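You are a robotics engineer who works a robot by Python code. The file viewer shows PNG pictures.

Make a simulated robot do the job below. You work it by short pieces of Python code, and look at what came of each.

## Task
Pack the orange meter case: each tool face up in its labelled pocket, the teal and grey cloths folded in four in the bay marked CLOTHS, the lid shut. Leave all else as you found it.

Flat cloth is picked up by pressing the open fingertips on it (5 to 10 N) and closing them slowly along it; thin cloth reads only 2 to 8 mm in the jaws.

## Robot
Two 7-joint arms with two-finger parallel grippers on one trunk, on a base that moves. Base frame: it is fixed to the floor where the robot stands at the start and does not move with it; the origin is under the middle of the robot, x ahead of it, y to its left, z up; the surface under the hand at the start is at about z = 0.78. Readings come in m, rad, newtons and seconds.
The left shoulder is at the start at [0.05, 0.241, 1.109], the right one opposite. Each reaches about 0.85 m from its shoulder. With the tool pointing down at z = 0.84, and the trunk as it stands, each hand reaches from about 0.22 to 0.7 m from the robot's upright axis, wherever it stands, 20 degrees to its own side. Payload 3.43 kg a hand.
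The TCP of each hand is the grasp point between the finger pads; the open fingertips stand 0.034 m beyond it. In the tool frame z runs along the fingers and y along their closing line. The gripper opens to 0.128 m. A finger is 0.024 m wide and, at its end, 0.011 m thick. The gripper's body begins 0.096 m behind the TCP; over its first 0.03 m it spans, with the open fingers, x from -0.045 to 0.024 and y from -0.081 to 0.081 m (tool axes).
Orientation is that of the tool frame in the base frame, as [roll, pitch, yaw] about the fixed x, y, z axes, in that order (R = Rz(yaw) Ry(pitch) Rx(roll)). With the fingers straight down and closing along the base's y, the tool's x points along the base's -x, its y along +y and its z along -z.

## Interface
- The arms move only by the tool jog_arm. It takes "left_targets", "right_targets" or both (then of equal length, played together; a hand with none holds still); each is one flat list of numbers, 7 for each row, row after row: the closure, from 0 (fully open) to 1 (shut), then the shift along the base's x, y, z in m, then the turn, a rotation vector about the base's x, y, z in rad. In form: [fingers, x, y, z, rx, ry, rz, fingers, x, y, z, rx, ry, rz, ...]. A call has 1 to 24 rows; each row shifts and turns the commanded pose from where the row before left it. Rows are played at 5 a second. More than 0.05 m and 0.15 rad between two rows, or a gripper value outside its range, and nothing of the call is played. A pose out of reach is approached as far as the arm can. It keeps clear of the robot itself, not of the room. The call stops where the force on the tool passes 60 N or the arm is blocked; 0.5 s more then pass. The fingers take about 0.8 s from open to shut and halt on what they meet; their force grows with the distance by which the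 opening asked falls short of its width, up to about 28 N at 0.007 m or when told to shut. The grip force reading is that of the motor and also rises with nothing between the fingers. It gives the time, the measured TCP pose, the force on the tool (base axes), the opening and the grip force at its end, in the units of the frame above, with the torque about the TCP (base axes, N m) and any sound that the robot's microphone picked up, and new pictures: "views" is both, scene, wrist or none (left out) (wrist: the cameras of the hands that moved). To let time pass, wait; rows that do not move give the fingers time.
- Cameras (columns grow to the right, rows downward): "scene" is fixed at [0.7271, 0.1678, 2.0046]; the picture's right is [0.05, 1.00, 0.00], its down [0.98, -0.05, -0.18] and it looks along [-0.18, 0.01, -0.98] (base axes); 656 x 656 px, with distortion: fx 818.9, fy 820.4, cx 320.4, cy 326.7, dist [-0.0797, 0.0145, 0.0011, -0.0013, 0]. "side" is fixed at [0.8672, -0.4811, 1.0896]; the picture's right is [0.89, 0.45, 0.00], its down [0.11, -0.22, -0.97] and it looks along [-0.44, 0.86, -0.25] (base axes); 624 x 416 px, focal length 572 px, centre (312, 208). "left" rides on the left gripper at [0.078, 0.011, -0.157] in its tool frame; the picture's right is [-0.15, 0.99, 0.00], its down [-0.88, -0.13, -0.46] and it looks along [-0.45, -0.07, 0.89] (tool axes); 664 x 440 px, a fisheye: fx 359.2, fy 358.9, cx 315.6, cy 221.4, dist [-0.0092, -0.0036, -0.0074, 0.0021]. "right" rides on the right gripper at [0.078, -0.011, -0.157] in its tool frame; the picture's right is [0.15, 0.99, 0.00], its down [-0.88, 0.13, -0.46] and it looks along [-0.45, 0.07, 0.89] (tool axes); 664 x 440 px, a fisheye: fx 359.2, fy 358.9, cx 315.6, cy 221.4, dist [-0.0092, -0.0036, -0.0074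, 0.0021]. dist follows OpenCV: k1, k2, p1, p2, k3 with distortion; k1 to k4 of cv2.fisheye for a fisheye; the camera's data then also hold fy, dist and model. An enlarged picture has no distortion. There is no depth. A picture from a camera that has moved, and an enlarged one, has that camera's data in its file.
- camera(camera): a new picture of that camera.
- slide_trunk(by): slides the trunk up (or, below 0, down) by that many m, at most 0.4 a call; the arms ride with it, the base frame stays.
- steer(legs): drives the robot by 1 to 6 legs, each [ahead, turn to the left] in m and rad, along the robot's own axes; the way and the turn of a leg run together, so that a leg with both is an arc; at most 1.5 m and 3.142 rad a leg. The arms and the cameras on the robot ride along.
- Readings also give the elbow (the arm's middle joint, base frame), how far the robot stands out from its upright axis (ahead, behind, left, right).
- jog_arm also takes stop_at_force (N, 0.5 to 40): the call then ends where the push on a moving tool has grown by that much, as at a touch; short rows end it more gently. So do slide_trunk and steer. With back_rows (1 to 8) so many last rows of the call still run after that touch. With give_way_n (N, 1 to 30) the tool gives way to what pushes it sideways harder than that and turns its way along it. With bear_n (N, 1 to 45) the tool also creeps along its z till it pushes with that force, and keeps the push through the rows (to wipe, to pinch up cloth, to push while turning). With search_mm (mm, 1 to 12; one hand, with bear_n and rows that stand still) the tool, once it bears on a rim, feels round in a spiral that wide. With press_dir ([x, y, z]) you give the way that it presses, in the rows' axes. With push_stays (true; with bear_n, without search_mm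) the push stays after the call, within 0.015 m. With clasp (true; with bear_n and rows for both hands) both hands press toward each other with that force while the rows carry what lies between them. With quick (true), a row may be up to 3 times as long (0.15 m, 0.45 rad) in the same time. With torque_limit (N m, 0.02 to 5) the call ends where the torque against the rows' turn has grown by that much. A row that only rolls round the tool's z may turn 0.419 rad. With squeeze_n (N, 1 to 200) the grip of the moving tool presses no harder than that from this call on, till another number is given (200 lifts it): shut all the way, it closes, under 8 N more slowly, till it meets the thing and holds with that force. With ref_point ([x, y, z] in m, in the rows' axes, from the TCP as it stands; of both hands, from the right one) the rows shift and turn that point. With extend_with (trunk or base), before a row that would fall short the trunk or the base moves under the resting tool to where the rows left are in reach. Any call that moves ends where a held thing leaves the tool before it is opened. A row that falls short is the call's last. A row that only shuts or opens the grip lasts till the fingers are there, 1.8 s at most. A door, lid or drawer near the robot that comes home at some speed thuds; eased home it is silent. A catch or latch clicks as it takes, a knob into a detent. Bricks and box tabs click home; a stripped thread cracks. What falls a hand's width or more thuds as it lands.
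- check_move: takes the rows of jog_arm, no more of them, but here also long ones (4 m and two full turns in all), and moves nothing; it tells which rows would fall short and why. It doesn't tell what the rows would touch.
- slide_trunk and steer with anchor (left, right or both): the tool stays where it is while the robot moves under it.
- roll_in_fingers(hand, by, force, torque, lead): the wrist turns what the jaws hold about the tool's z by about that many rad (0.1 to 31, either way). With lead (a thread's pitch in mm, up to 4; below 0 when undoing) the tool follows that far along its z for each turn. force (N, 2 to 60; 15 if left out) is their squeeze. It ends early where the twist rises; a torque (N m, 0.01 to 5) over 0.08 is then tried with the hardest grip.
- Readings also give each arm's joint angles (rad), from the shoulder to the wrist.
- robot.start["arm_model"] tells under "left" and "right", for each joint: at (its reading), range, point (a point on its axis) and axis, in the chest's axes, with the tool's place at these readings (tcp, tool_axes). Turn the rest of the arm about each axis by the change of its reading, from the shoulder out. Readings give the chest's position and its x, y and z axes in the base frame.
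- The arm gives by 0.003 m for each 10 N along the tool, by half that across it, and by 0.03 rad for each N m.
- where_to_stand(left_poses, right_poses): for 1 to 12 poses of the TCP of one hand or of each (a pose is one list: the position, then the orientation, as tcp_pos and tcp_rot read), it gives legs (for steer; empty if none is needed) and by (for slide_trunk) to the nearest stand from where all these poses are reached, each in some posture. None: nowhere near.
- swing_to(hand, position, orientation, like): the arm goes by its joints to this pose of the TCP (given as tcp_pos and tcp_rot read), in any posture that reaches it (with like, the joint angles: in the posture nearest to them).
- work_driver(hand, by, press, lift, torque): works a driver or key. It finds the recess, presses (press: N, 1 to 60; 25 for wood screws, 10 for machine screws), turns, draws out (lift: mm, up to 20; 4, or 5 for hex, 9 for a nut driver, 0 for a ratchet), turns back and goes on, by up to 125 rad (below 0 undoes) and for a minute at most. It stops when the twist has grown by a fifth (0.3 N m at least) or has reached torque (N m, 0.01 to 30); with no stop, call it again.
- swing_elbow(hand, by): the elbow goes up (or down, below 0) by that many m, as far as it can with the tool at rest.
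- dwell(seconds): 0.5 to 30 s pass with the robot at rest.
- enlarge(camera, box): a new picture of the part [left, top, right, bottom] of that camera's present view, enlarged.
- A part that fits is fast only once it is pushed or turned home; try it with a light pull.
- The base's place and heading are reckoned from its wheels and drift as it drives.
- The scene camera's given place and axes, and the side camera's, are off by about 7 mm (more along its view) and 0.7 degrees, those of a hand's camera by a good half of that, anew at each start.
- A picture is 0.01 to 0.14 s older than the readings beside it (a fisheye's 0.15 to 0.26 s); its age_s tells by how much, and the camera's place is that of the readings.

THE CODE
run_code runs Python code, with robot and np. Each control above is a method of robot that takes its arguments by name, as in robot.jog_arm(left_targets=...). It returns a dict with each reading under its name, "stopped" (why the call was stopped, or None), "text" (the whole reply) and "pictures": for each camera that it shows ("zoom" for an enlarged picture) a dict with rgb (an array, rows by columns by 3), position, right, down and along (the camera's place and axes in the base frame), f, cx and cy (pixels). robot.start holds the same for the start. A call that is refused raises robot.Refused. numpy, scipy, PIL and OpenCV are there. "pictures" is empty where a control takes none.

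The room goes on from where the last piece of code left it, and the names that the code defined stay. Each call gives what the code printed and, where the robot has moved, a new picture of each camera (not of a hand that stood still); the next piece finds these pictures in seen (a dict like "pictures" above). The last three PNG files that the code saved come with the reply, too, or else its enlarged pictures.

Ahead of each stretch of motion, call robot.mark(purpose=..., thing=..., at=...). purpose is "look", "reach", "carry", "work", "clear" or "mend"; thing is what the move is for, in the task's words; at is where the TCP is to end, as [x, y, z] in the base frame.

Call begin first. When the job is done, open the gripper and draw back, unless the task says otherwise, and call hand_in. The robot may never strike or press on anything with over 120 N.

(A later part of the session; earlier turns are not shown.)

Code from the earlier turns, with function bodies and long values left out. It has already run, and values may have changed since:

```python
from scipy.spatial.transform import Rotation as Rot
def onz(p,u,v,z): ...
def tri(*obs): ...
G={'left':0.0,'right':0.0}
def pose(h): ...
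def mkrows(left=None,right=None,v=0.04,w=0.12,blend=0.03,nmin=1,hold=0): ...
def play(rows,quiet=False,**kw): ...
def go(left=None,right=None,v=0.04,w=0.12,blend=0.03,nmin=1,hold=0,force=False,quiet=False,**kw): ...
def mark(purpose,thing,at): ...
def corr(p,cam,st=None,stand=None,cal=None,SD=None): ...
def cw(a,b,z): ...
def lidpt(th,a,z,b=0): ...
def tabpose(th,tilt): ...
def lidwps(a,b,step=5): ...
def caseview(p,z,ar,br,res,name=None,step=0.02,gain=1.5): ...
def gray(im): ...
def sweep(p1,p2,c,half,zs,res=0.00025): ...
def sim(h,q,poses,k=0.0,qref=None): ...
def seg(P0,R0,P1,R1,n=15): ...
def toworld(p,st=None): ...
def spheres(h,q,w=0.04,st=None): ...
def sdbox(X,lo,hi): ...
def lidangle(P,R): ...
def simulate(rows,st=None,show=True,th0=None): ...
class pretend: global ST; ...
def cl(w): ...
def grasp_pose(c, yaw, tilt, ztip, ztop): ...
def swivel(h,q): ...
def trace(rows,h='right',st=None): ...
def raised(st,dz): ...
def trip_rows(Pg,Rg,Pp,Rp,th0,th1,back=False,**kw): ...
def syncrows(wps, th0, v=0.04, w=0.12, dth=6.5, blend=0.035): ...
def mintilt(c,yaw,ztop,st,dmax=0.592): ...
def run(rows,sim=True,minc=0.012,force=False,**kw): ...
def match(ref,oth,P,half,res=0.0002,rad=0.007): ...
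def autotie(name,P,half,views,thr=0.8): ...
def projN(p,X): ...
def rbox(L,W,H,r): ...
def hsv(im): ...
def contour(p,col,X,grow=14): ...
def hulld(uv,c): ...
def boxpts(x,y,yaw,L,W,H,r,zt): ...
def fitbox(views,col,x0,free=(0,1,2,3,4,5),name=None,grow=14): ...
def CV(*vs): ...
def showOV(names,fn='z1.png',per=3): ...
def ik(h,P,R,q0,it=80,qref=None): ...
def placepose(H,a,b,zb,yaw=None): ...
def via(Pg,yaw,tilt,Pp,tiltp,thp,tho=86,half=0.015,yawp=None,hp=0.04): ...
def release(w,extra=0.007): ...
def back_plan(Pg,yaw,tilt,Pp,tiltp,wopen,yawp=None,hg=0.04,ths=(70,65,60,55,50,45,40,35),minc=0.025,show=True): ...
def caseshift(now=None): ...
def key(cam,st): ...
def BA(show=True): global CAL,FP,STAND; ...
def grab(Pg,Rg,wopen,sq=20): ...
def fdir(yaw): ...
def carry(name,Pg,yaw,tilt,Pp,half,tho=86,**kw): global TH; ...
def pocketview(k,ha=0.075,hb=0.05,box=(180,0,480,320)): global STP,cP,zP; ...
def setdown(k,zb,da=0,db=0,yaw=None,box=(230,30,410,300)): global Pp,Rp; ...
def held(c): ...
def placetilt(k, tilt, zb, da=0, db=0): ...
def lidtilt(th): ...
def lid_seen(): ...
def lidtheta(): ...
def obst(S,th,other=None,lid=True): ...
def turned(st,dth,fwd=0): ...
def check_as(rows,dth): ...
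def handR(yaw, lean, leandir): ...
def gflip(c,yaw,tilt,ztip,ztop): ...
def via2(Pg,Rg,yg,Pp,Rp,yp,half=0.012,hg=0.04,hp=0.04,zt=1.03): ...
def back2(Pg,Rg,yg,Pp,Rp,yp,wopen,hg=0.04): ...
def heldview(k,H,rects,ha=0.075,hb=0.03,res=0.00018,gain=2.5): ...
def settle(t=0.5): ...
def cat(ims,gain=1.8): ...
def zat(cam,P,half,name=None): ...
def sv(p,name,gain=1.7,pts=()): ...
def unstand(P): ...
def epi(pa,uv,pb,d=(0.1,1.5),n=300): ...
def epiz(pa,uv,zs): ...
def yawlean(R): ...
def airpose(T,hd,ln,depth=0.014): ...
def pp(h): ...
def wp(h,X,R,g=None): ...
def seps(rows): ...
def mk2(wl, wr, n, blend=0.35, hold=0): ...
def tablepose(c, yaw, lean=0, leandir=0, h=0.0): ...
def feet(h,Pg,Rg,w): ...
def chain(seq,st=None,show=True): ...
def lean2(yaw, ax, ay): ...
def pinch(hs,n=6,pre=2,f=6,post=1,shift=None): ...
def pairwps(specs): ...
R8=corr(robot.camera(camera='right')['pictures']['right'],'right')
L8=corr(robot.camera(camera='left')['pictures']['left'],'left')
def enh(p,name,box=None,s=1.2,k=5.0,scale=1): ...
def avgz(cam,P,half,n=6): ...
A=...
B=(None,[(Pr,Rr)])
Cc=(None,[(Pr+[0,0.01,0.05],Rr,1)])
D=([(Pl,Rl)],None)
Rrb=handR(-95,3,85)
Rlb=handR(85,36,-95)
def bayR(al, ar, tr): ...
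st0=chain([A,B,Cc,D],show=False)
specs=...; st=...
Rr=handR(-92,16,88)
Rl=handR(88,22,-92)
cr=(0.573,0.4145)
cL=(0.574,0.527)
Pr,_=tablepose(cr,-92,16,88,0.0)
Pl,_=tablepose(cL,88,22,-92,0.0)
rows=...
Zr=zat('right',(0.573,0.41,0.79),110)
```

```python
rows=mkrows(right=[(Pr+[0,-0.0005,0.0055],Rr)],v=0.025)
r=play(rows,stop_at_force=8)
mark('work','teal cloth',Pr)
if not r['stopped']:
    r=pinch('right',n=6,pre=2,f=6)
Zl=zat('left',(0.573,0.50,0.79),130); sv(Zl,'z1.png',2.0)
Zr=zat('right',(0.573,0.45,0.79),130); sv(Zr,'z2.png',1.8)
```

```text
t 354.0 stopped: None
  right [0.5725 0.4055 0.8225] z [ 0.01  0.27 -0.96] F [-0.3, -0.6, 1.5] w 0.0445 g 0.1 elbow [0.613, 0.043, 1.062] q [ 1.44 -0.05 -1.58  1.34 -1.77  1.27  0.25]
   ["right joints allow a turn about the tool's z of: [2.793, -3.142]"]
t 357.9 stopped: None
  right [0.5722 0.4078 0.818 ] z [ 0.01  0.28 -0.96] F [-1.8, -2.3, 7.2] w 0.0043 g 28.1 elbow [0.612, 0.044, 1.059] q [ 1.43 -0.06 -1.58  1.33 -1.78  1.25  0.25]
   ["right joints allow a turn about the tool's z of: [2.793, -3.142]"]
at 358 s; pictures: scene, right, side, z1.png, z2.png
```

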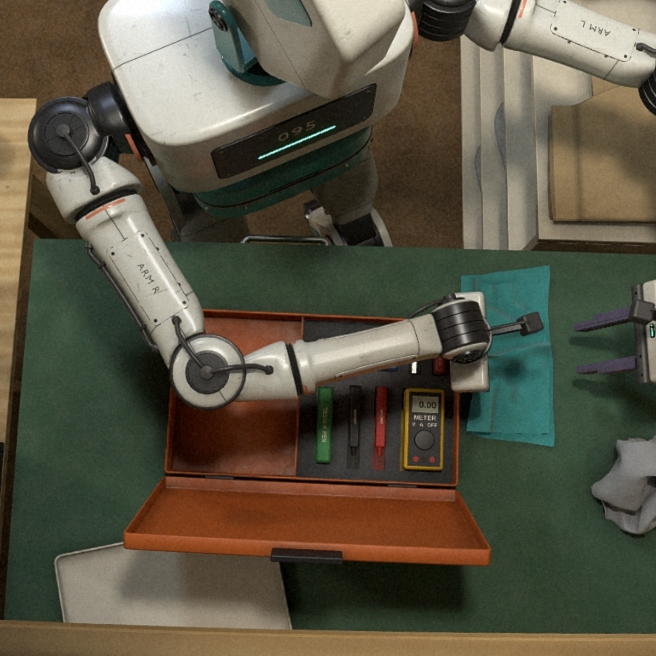

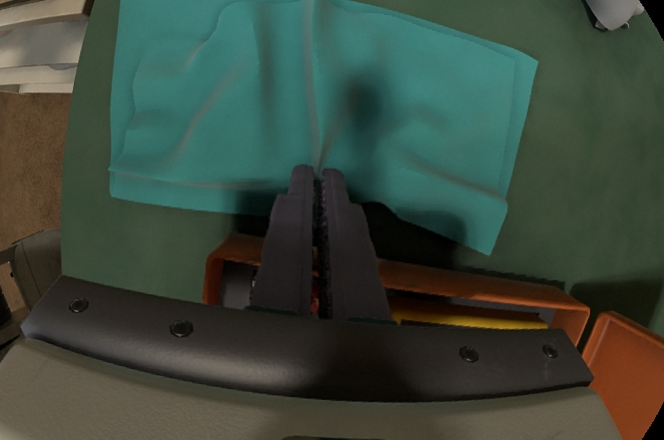

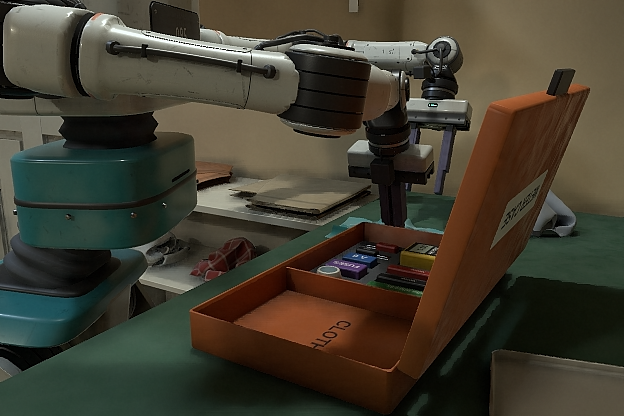

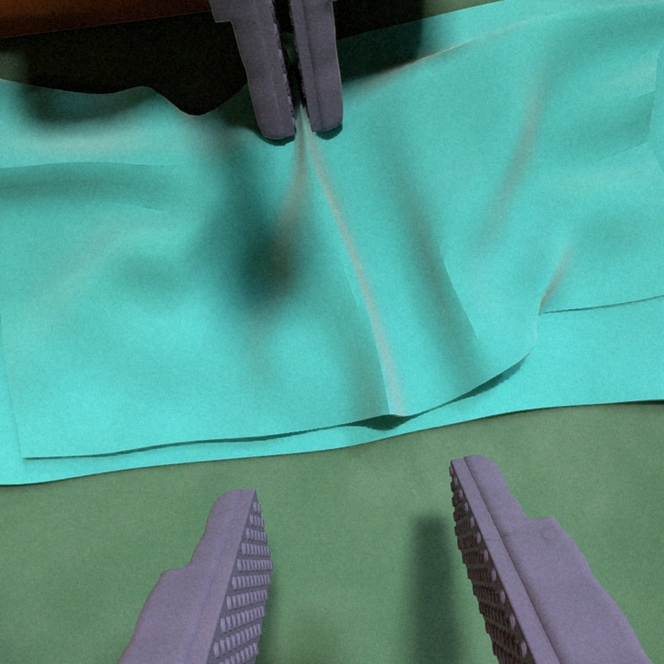

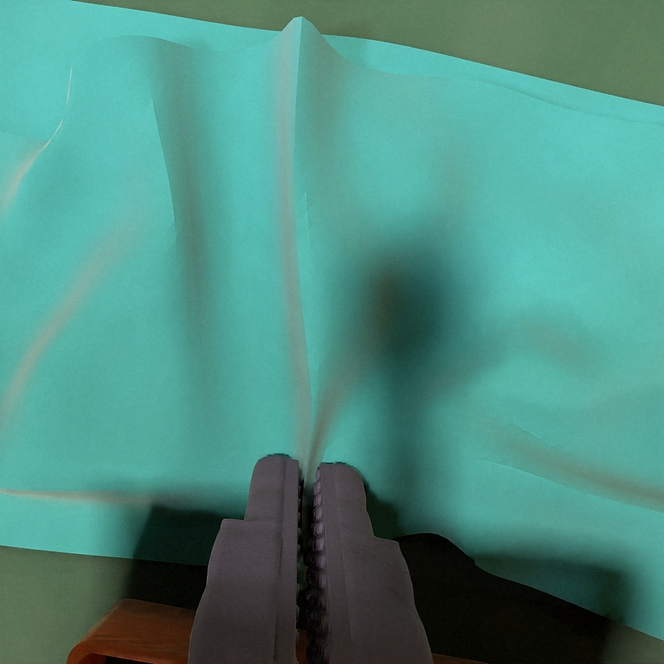

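```python
P,R=pose('right'); T=P+[0,0.012,0.05]
mark('work','teal cloth',T)
r=go(right=[(T,handR(-92,22,88))],v=0.018,hold=1)
Zl=zat('left',(0.573,0.50,0.79),140); sv(Zl,'z1.png',2.0)
Zr=zat('right',(0.573,0.47,0.79),140); sv(Zr,'z2.png',1.8)
```

```text
t 359.0 stopped: None
  right [0.5727 0.4192 0.8657] z [ 0.02  0.37 -0.93] F [-1.3, -0.1, -1.1] w 0.0022 g 22.7 elbow [0.619, 0.035, 1.076] q [ 1.48 -0.02 -1.52  1.41 -1.78  1.24  0.28]
   ["right joints allow a turn about the tool's z of: [2.793, -3.316]"]
at 359 s; pictures: scene, right, side, z1.png, z2.png
```

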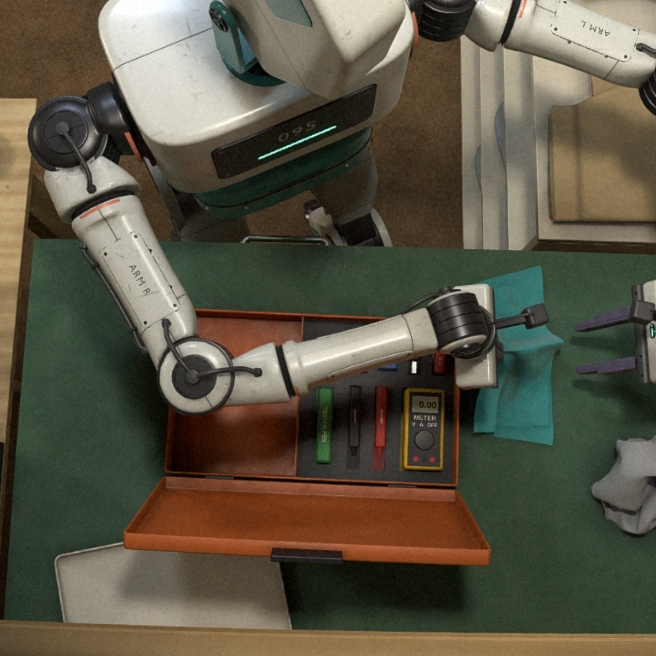

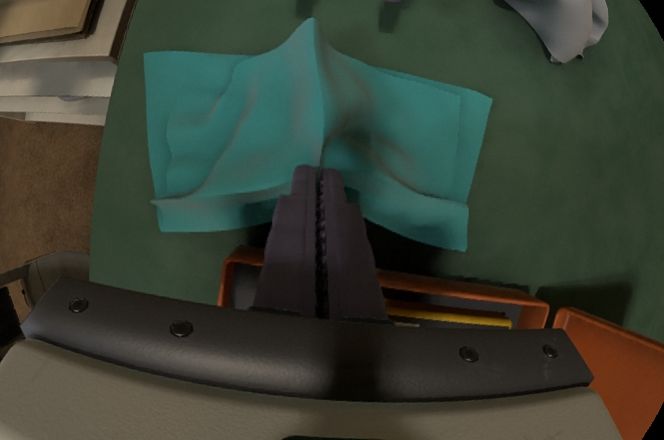

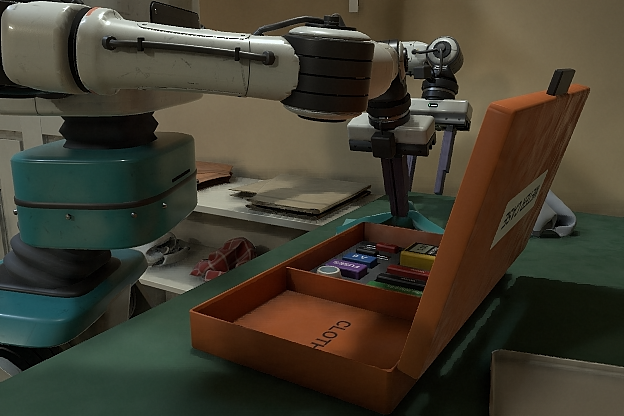

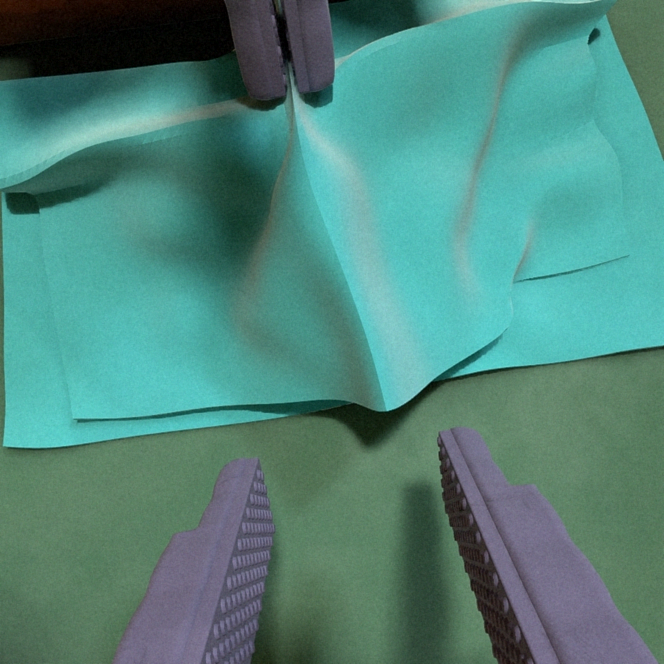

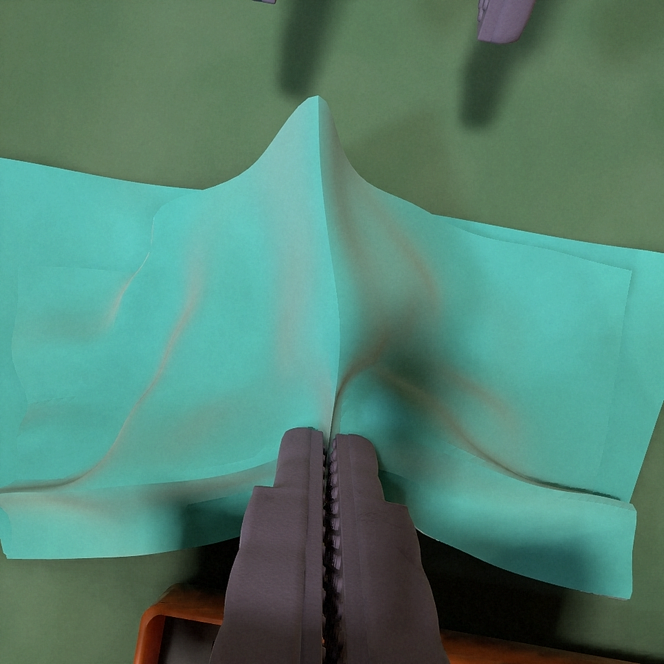

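```python
La,Ra=Zl,Zr
print('arch tip',tri((La,386,411),(Ra,317,96)))
print('far top corner',tri((La,77,419),(Ra,632,268)))
for nm,p,uvs in(('lower hem L',La,[(5,447),(120,437),(250,417),(350,402),(445,378),(560,362),(660,347)]),('top hem L',La,[(77,419),(200,408),(280,403),(340,400)]),('lower hem R',Ra,[(0,158),(100,174),(200,189),(432,214),(560,237),(660,252)]),('top hem R',Ra,[(440,220),(520,240),(632,268),(160,207)])):
    print(nm,[tuple(onz(p,u,v,0.7835)[:2].round(4).tolist()) for u,v in uvs])
print(pp('right'))
Zl=avgz('left',(0.565,0.53,0.79),70,3); sv(Zl,'z1.png',2.0,[(x,y,0.7835) for x in np.arange(0.52,0.621,0.01) for y in (0.53,)])
Zs=avgz('scene',(0.57,0.50,0.79),95,3); sv(Zs,'z2.png',1.6)
Zd=zat('side',(0.57,0.46,0.81),70); sv(Zd,'z3.png',1.8)
```

```text
arch tip (array([0.5597, 0.5352, 0.8339]), [0.0001, 0.0001])
far top corner (array([0.6743, 0.5138, 0.7923]), [0.0007, 0.0007])
lower hem L [(0.708, 0.5181), (0.6617, 0.5223), (0.61, 0.5236), (0.5711, 0.5247), (0.5343, 0.5222), (0.4915, 0.5239), (0.455, 0.525)]
top hem L [(0.6772, 0.5125), (0.6285, 0.5168), (0.5976, 0.5204), (0.5747, 0.5233)]
lower hem R [(0.454, 0.5272), (0.4877, 0.5261), (0.522, 0.5253), (0.604, 0.5267), (0.6511, 0.5244), (0.6887, 0.5235)]
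top hem R [(0.6071, 0.525), (0.6367, 0.5216), (0.6791, 0.5168), (0.5088, 0.5177)]
[0.5731 0.4289 0.8416]
at 359 s; pictures: z1.png, z2.png, z3.png
```

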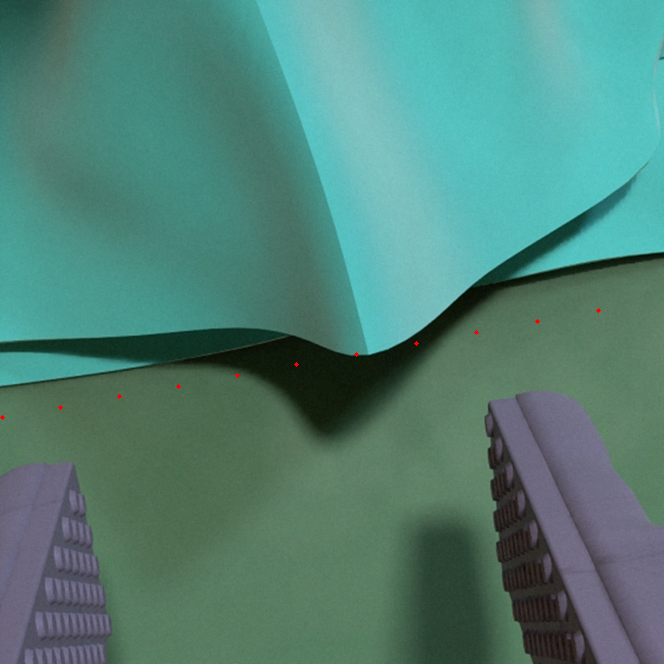

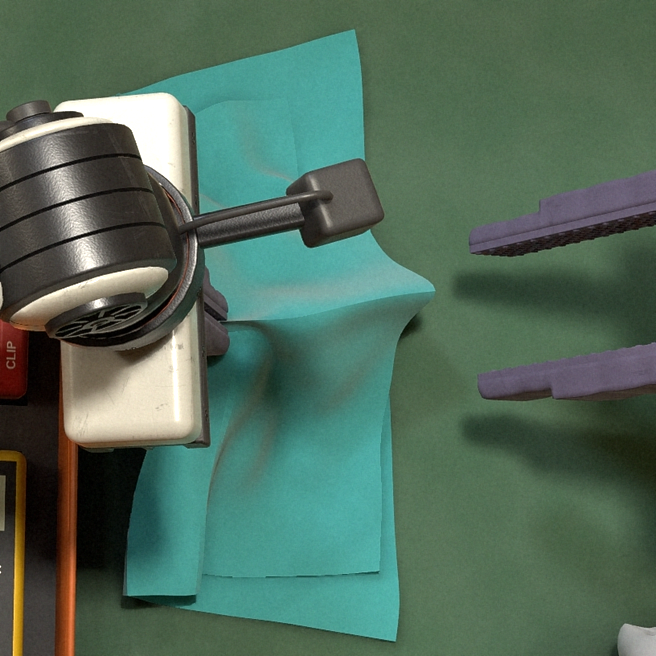

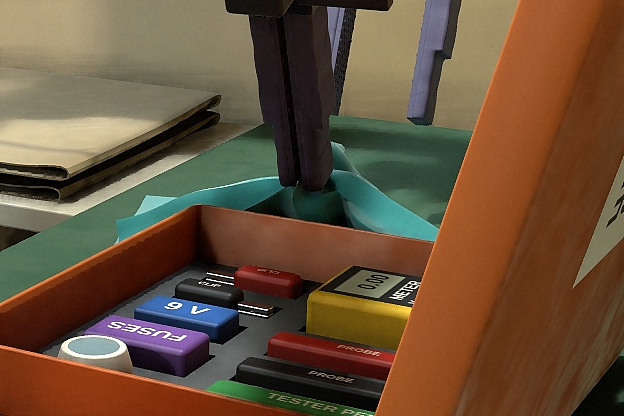

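```python
def polytri(pa,A_,pb,B_):
    B_=np.array(B_,float); S=np.vstack([np.linspace(B_[i],B_[i+1],25) for i in range(len(B_)-1)])
    for u,v in A_:
        best=min(((tri((pa,u,v),(pb,*s))) for s in S),key=lambda t:t[1][0]); print((u,v),best[0].round(4),best[1][0])
polytri(La,[(200,408),(280,403),(320,400),(350,402),(370,408)],Ra,[(317,96),(332,130),(345,160),(370,185),(432,214),(520,240),(632,268)])
polytri(La,[(405,403),(430,385),(470,358),(505,330),(513,283)],Ra,[(317,96),(300,108),(280,135),(250,172),(205,190),(160,207),(148,255)])
polytri(La,[(370,360),(350,290),(325,210),(300,150)],Ra,[(317,96),(323,180),(335,280),(338,380),(330,430)])
```

```text
(200, 408) [0.6255 0.5186 0.7955] 0.0003
(280, 403) [0.5958 0.5225 0.7993] 0.0
(320, 400) [0.5809 0.5247 0.8049] 0.0
(350, 402) [0.5705 0.5281 0.8129] 0.0001
(370, 408) [0.5644 0.5324 0.8236] 0.0
(405, 403) [0.5531 0.5329 0.8248] 0.0
(430, 385) [0.5425 0.5265 0.8063] 0.0
(470, 358) [0.5268 0.5191 0.8009] 0.0
(505, 330) [0.5137 0.512  0.8021] 0.0
(513, 283) [0.5097 0.4971 0.8033] 0.0007
(370, 360) [0.5621 0.5195 0.8365] 0.0
(350, 290) [0.5647 0.5013 0.8485] 0.0
(325, 210) [0.5678 0.4826 0.8596] 0.0001
(300, 150) [0.5722 0.4595 0.8455] 0.0
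at 359 s; pictures: none, as the robot has not moved
```

```python
Rl=handR(90,41,-90)
Pa,_=tablepose((0.562,0.548),90,41,-90,0.009); Pb,_=tablepose((0.562,0.506),90,41,-90,0.006)
mark('reach','teal cloth',Pb)
rows=mkrows(left=[(Pa+[0,0.005,0.02],handR(90,38,-90),cl(0.004)),(Pa,Rl,1),(Pb,Rl,1)],v=0.02,w=0.09,blend=0.01)
r=run(rows)
Zl=zat('left',(0.563,0.515,0.795),85); sv(Zl,'z1.png',2.0)
Zs=zat('scene',(0.57,0.50,0.79),95); sv(Zs,'z2.png',1.6)
```

```text
rows 8 ikerr 0.0 margin {'left': np.float64(0.37)} {'Lwall': (0.055, 'wrist', 4, 105)} elbowR [0.619 0.035 1.076] elbowL [0.272 0.629 1.05 ]
t 361.0 stopped: None
  left [0.5614 0.5275 0.82  ] z [-0.   -0.65 -0.76] F [-0.3, 4.2, 0.8] w 0.0 g 21.9 elbow [0.27, 0.63, 1.048] q [ 1.3   0.88 -1.45  1.15 -0.99  1.52 -1.76]
   ["left joints allow a turn about the tool's z of: [1.222, -5.061]"]
at 361 s; pictures: scene, left, side, z1.png, z2.png
```

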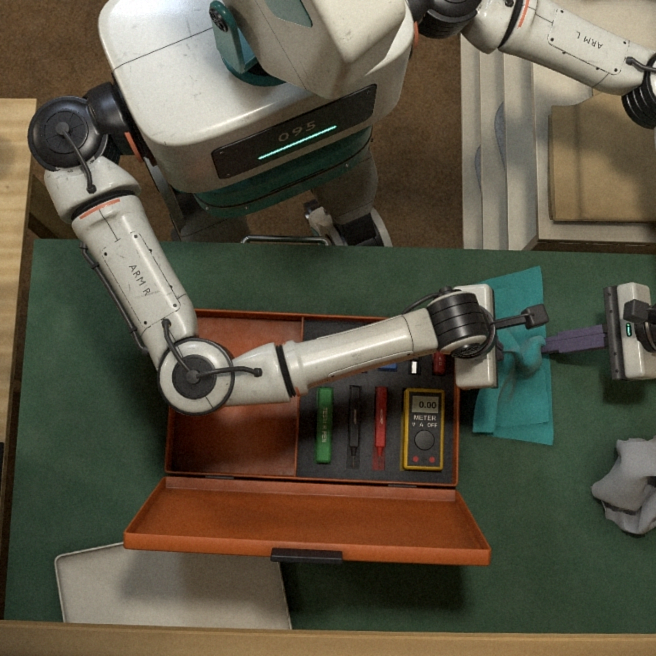

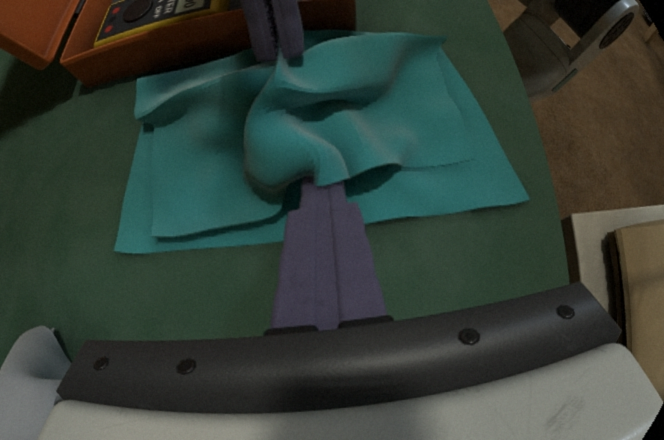

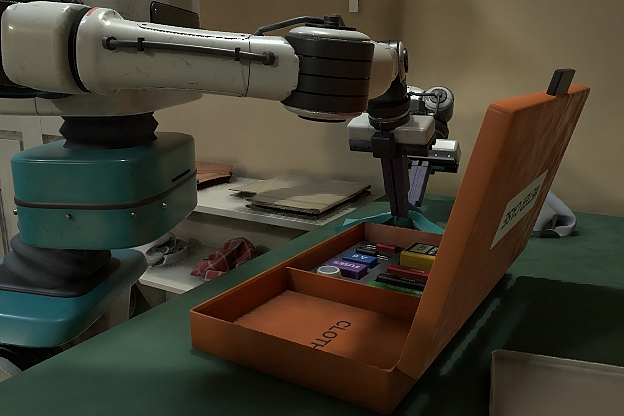

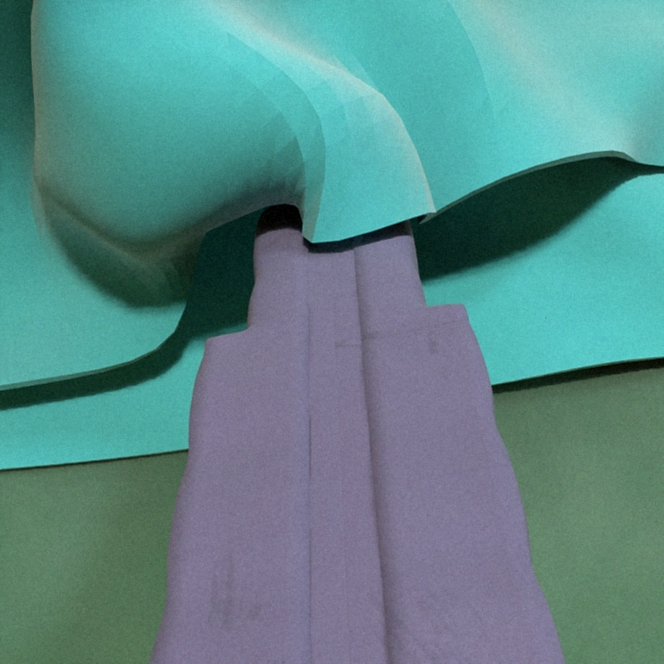

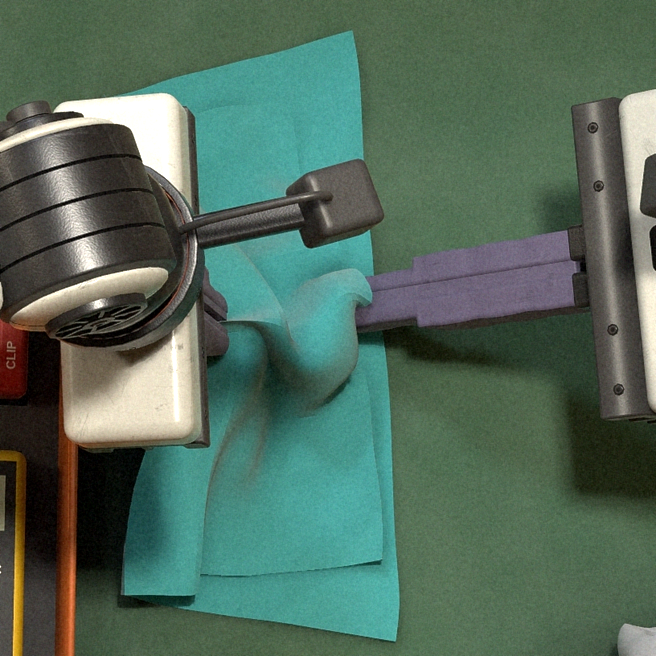

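```python
P,R=pose('left'); mark('work','teal cloth',P+[0,0.016,-0.005])
rows={'left':np.array([[1,0,0,0,0,0,0]]*2+[[1,0.0004,0.004,0,0,0,0]]*4,float)}
r=play(rows,bear_n=6,press_dir=[0,0,-1])
Zl=zat('left',(0.565,0.52,0.79),125); sv(Zl,'z1.png',2.0)
Zs=zat('scene',(0.57,0.50,0.79),95); sv(Zs,'z2.png',1.6)
Zr=zat('right',(0.57,0.49,0.79),140); sv(Zr,'z3.png',1.8)
```

```text
t 362.8 stopped: None
  left [0.563  0.5421 0.8152] z [-0.   -0.66 -0.75] F [-0.9, -1.5, 4.7] w 0.0 g 21.7 elbow [0.276, 0.627, 1.045] q [ 1.29  0.85 -1.45  1.06 -0.98  1.56 -1.82]
   ["left joints allow a turn about the tool's z of: [1.222, -5.061]"]
at 363 s; pictures: scene, left, side, z1.png, z2.png, z3.png
```

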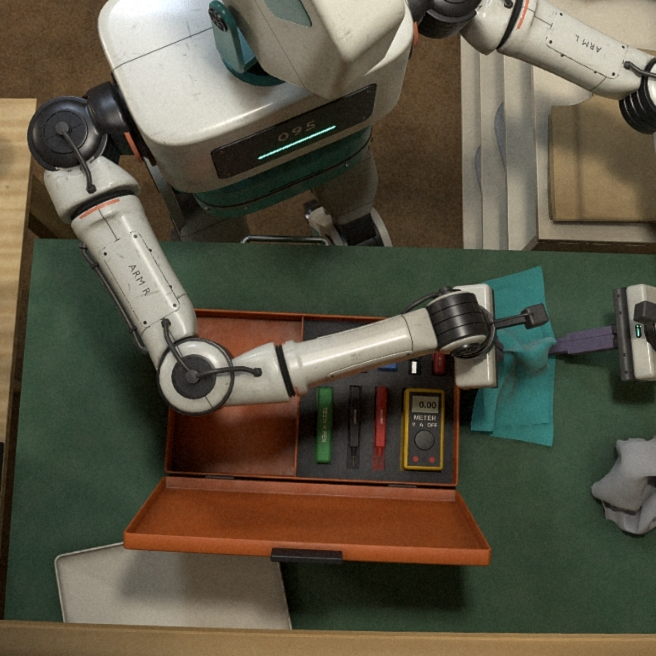

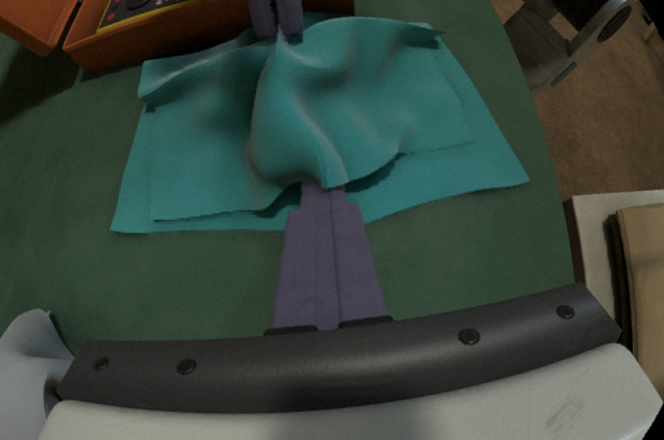

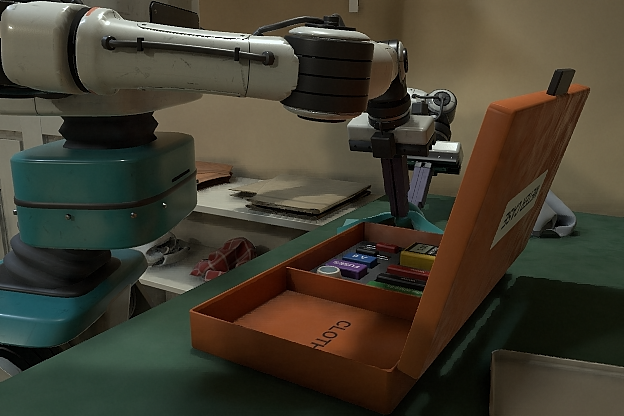

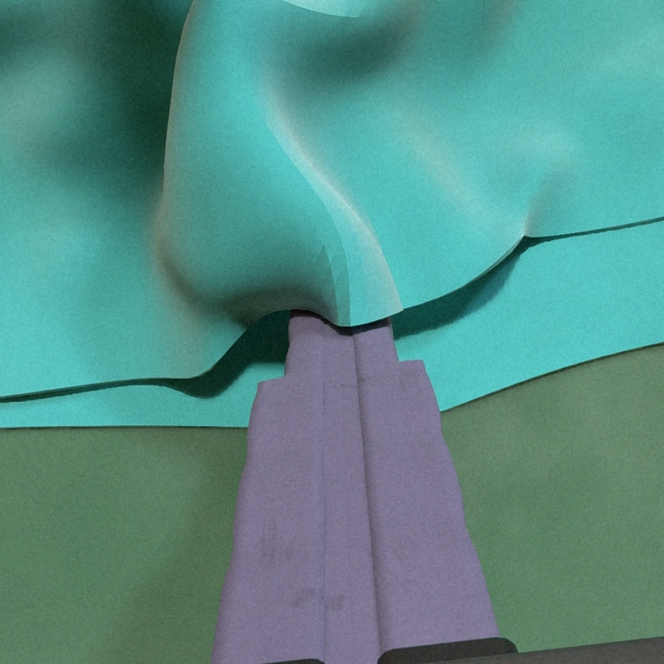

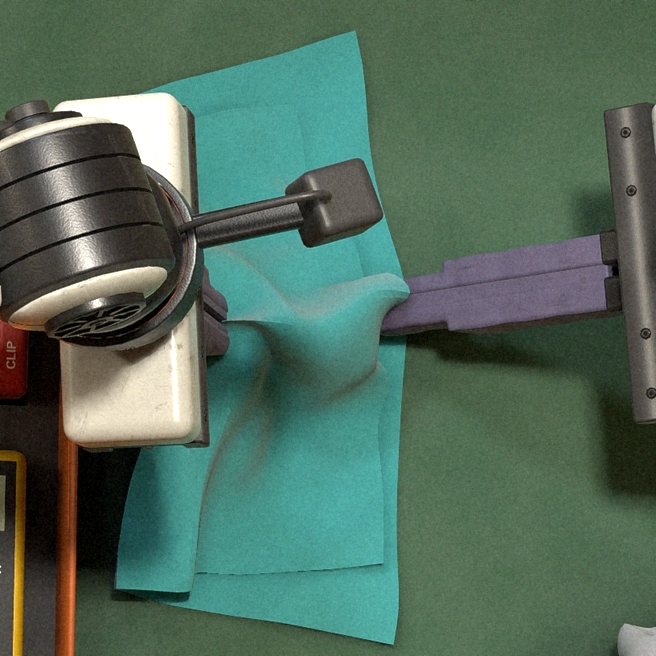

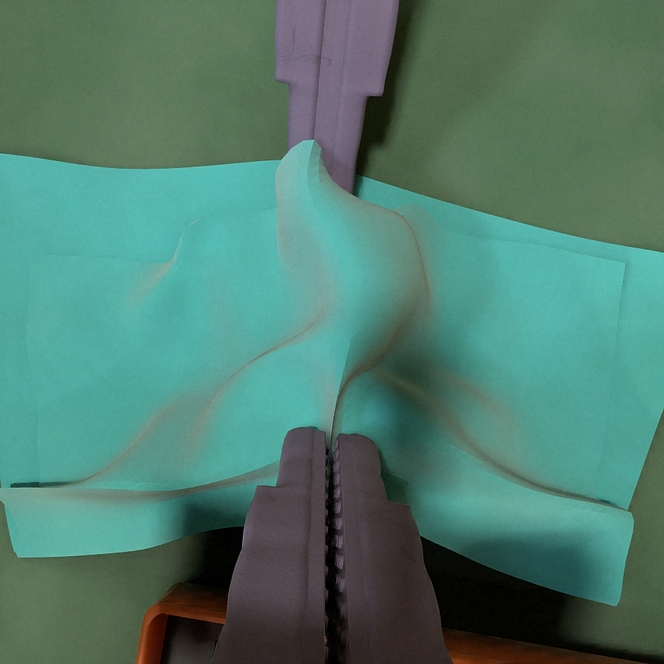

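```python
P,R=pose('left'); T=np.array([0.570,0.5435,0.8185])
mark('reach','teal cloth',T)
r=go(left=[(P+[0,0.001,0.0045],Rl,1),(T,Rl,cl(0.046))],v=0.005,blend=0.002,nmin=4,hold=1)
Zl=zat('left',(0.568,0.52,0.79),125); sv(Zl,'z1.png',2.0,[(x,0.529,0.7835) for x in (0.541,0.57,0.599)])
Zs=zat('scene',(0.57,0.50,0.79),95); sv(Zs,'z2.png',1.6)
Zr=zat('right',(0.57,0.50,0.79),120); sv(Zr,'z3.png',1.8,[(x,0.529,0.7835) for x in (0.541,0.57,0.599)])
```

```text
t 364.2 stopped: None
  left [0.5701 0.5442 0.8162] z [ 0.   -0.65 -0.76] F [-1.8, 2.8, 0.3] w 0.046 g 0.1 elbow [0.283, 0.624, 1.046] q [ 1.3   0.83 -1.45  1.03 -0.99  1.57 -1.81]
   ["left joints allow a turn about the tool's z of: [1.222, -5.061]"]
at 364 s; pictures: scene, left, side, z1.png, z2.png, z3.png
```

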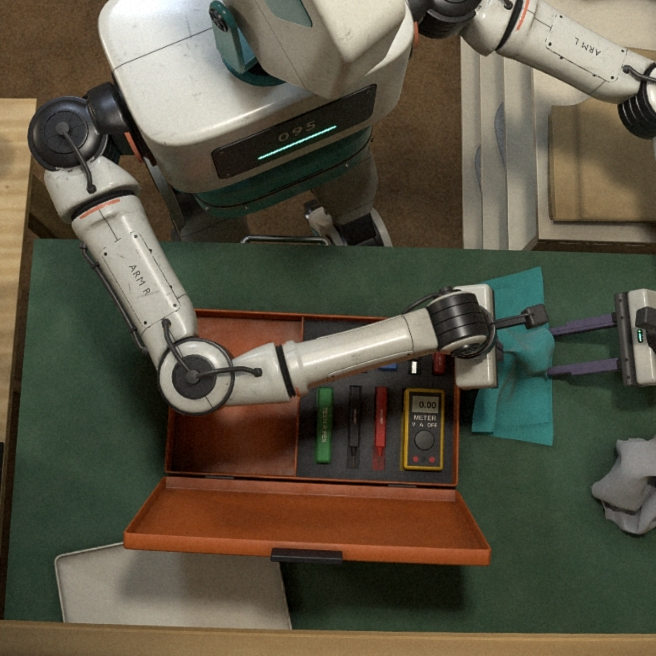

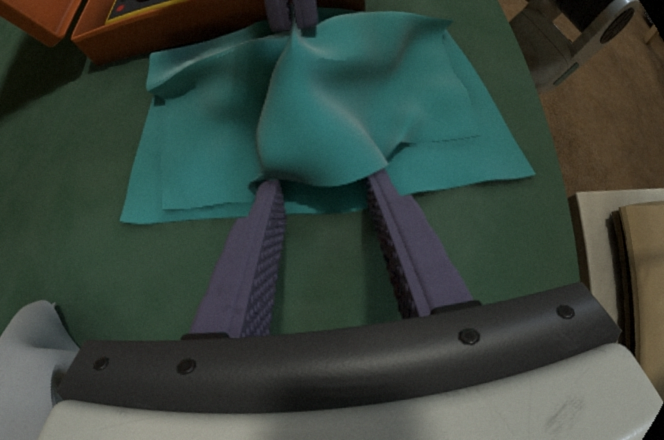

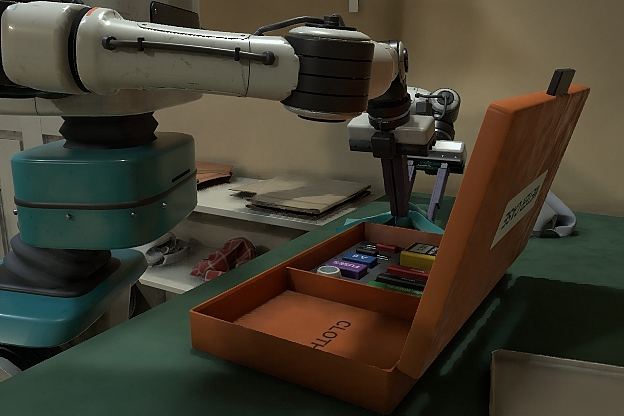

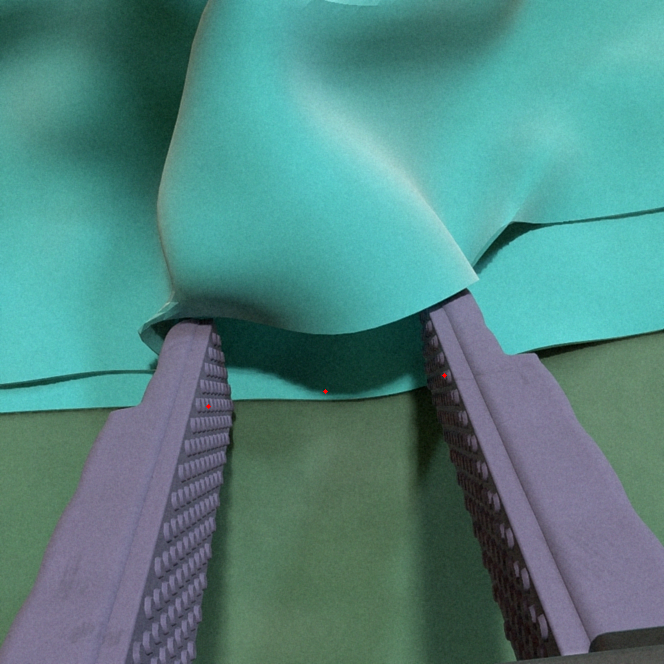

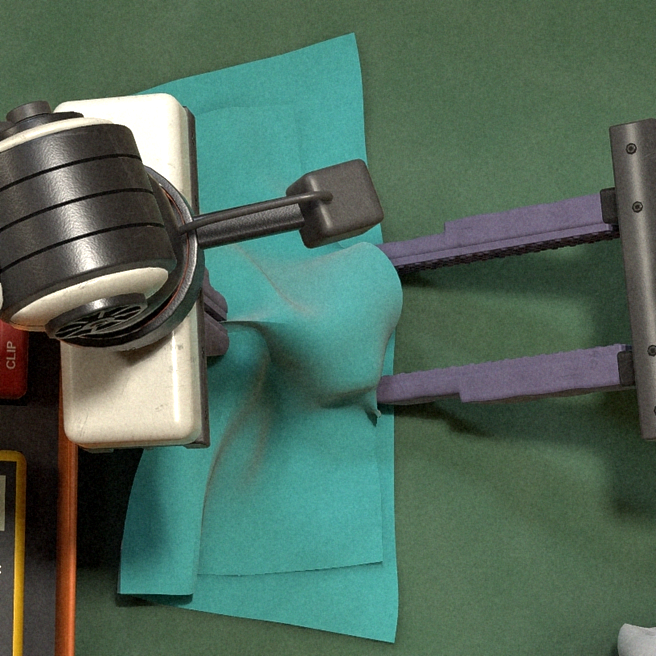

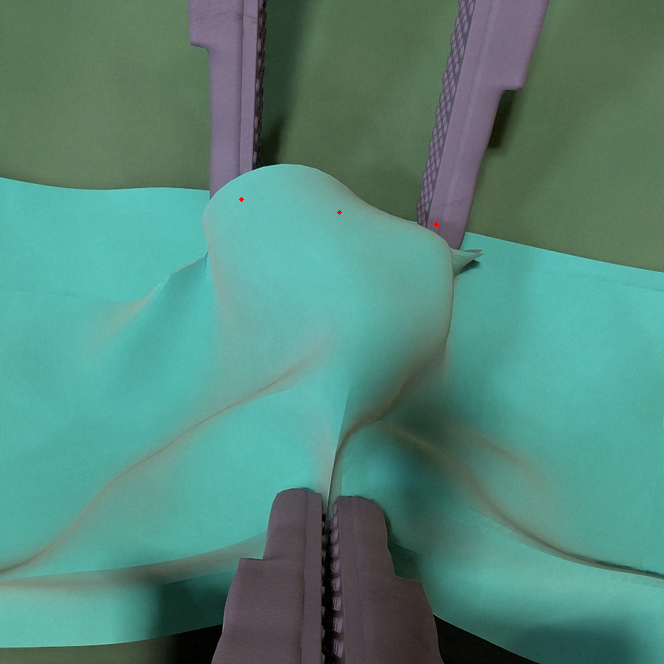

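```python
P,R=pose('left'); T=np.array([0.570,0.5345,0.8185])
mark('reach','teal cloth',T)
r=go(left=[(P+[0,-0.001,0.004],Rl),(T+[0,0,0.001],Rl)],v=0.006,blend=0.002,nmin=3)
Zl=zat('left',(0.568,0.52,0.79),125); sv(Zl,'z1.png',2.0,[(x,0.520,0.7835) for x in (0.541,0.57,0.599)])
mark('work','teal cloth',T)
g0=G['left']; n=6
rows={'left':np.array([[g0]+[0]*6]*2+[[g0+(1-g0)*(i+1)/n]+[0]*6 for i in range(n)]+[[1]+[0]*6],float)}
r=play(rows,bear_n=6,press_dir=[0,0,-1],squeeze_n=200)
Zl=zat('left',(0.568,0.52,0.79),125); sv(Zl,'z2.png',2.0)
Zr=zat('right',(0.57,0.49,0.79),150); sv(Zr,'z3.png',1.8)
```

```text
t 365.1 stopped: None
  left [0.5704 0.5345 0.8202] z [-0.01 -0.65 -0.76] F [-0.4, 4.6, 0.9] w 0.046 g 0.1 elbow [0.282, 0.625, 1.047] q [ 1.3   0.83 -1.45  1.07 -0.99  1.56 -1.78]
   ["left joints allow a turn about the tool's z of: [1.222, -5.061]"]
t 368.8 stopped: None
  left [0.5709 0.5344 0.8152] z [ 0.   -0.65 -0.76] F [-0.7, 2.7, 5.9] w 0.0022 g 27.9 elbow [0.2821, 0.624, 1.044] q [ 1.29  0.83 -1.44  1.06 -0.99  1.55 -1.8 ]
   ["left joints allow a turn about the tool's z of: [1.222, -5.061]"]
at 369 s; pictures: scene, left, side, z1.png, z2.png, z3.png
```

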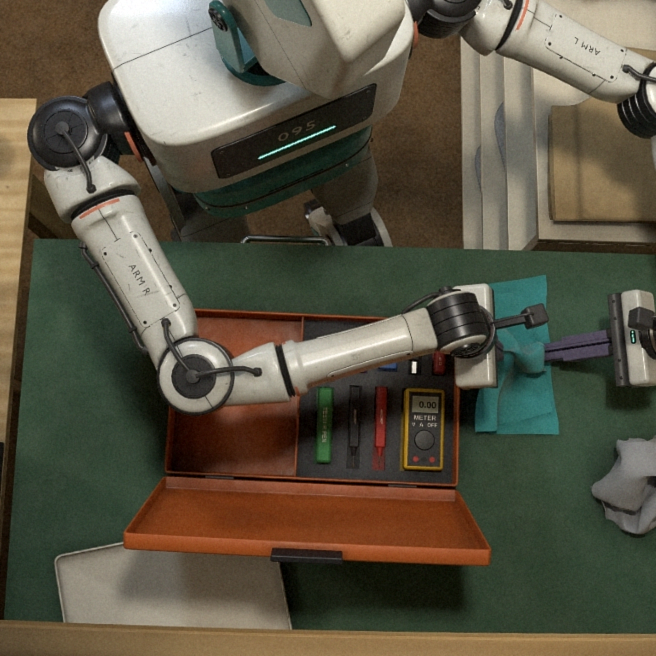

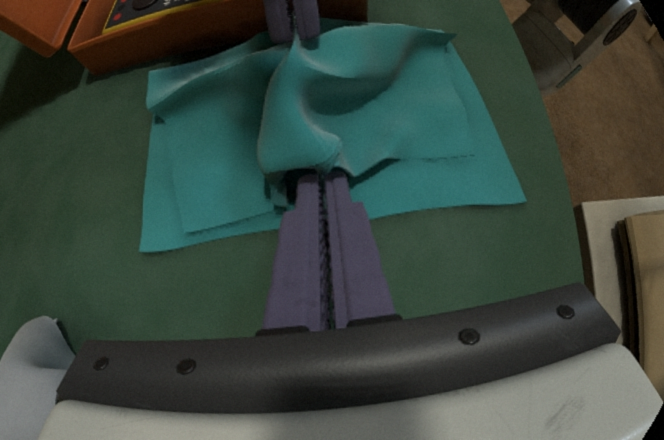

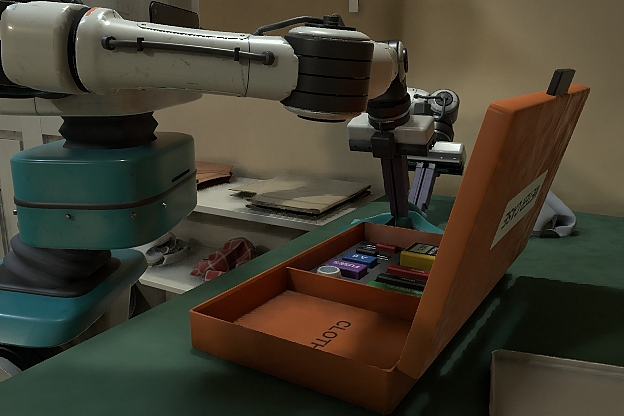

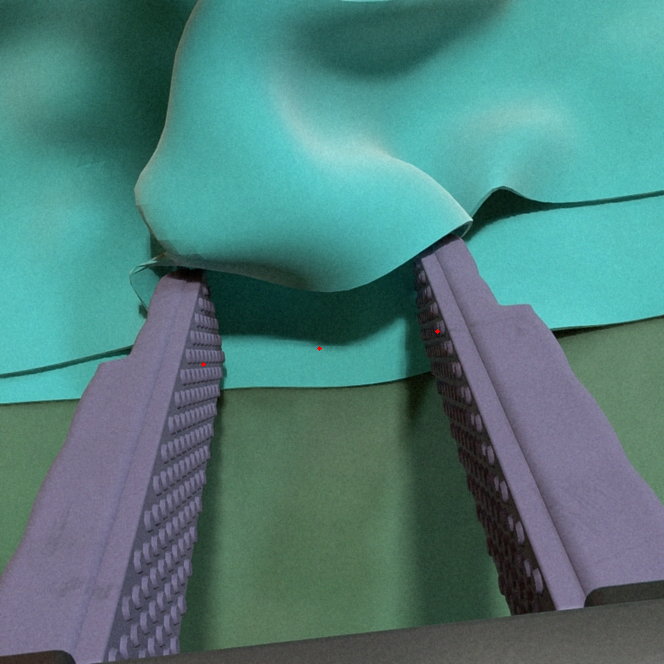

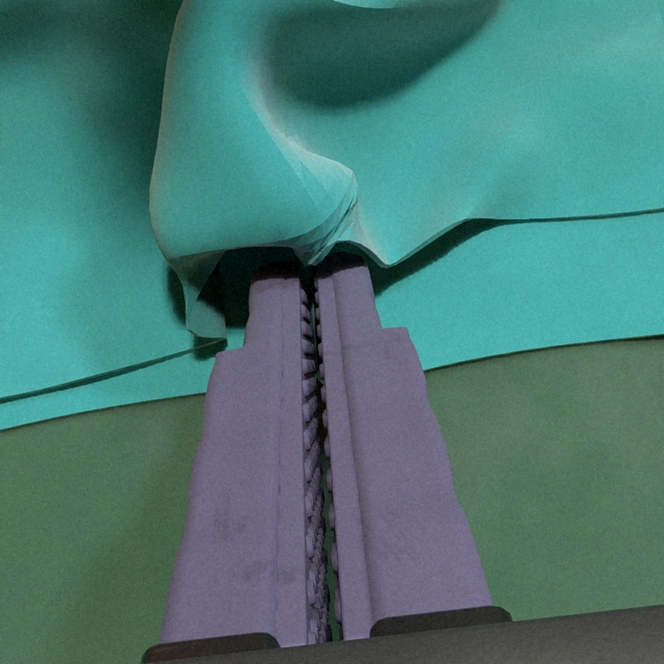

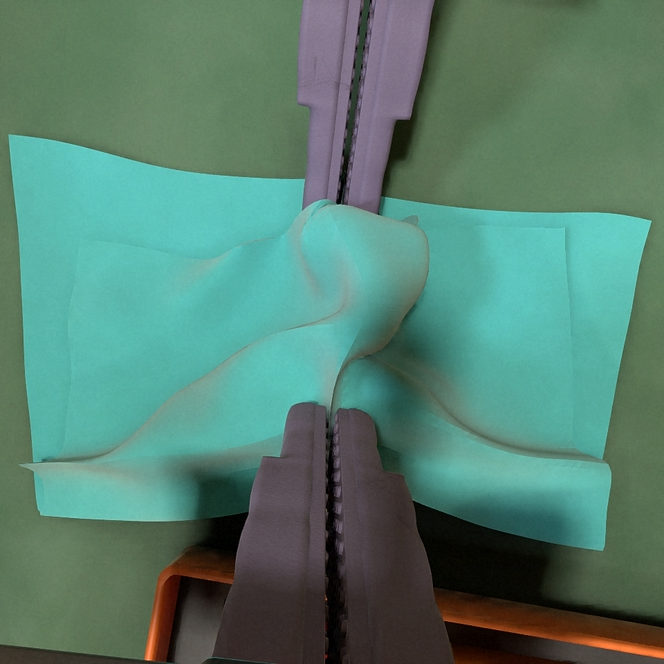

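```python
Rl=handR(90,38,-90); Rr=handR(-90,14,90)
wl,wr=pairwps([((0.572,0.487,0.865),90,0.111,handR(90,40,-90),handR(-91,20,89)),((0.572,0.487,0.975),90,0.114,Rl,Rr)])
mark('work','teal cloth',wr[-1][0])
rows=mk2(wl,wr,11,hold=1)
r=run(rows); settle(0.6)
Zl=zat('left',(0.57,0.50,0.93),200); sv(Zl,'z1.png',2.0)
Zs=zat('scene',(0.57,0.49,0.92),90); sv(Zs,'z2.png',1.6)
Zd=zat('side',(0.57,0.47,0.91),85); sv(Zd,'z3.png',1.8)
```

```text
rows 12 ikerr 0.0 margin {'left': np.float64(0.23), 'right': np.float64(0.21)} {} elbowR [0.588 0.077 1.161] elbowL [0.285 0.623 1.158]
t 371.5 stopped: None
  left [0.5714 0.5575 0.9935] z [-0.   -0.62 -0.78] F [0.6, -4.8, -0.7] w 0.0022 g 27.8 elbow [0.289, 0.627, 1.115] q [ 1.6   0.83 -1.35  1.02 -0.99  1.87 -1.59]
  right [0.5712 0.4264 1.0012] z [-0.    0.25 -0.97] F [-0.7, 6.7, -0.9] w 0.0022 g 21.9 elbow [0.591, 0.075, 1.158] q [ 1.74 -0.18 -1.36  1.12 -1.53  1.55  0.13]
   ["left joints allow a turn about the tool's z of: [1.396, -4.887]", "right joints allow a turn about the tool's z of: [2.793, -3.142]"]
at 373 s; pictures: scene, right, left, side, z1.png, z2.png, z3.png
```

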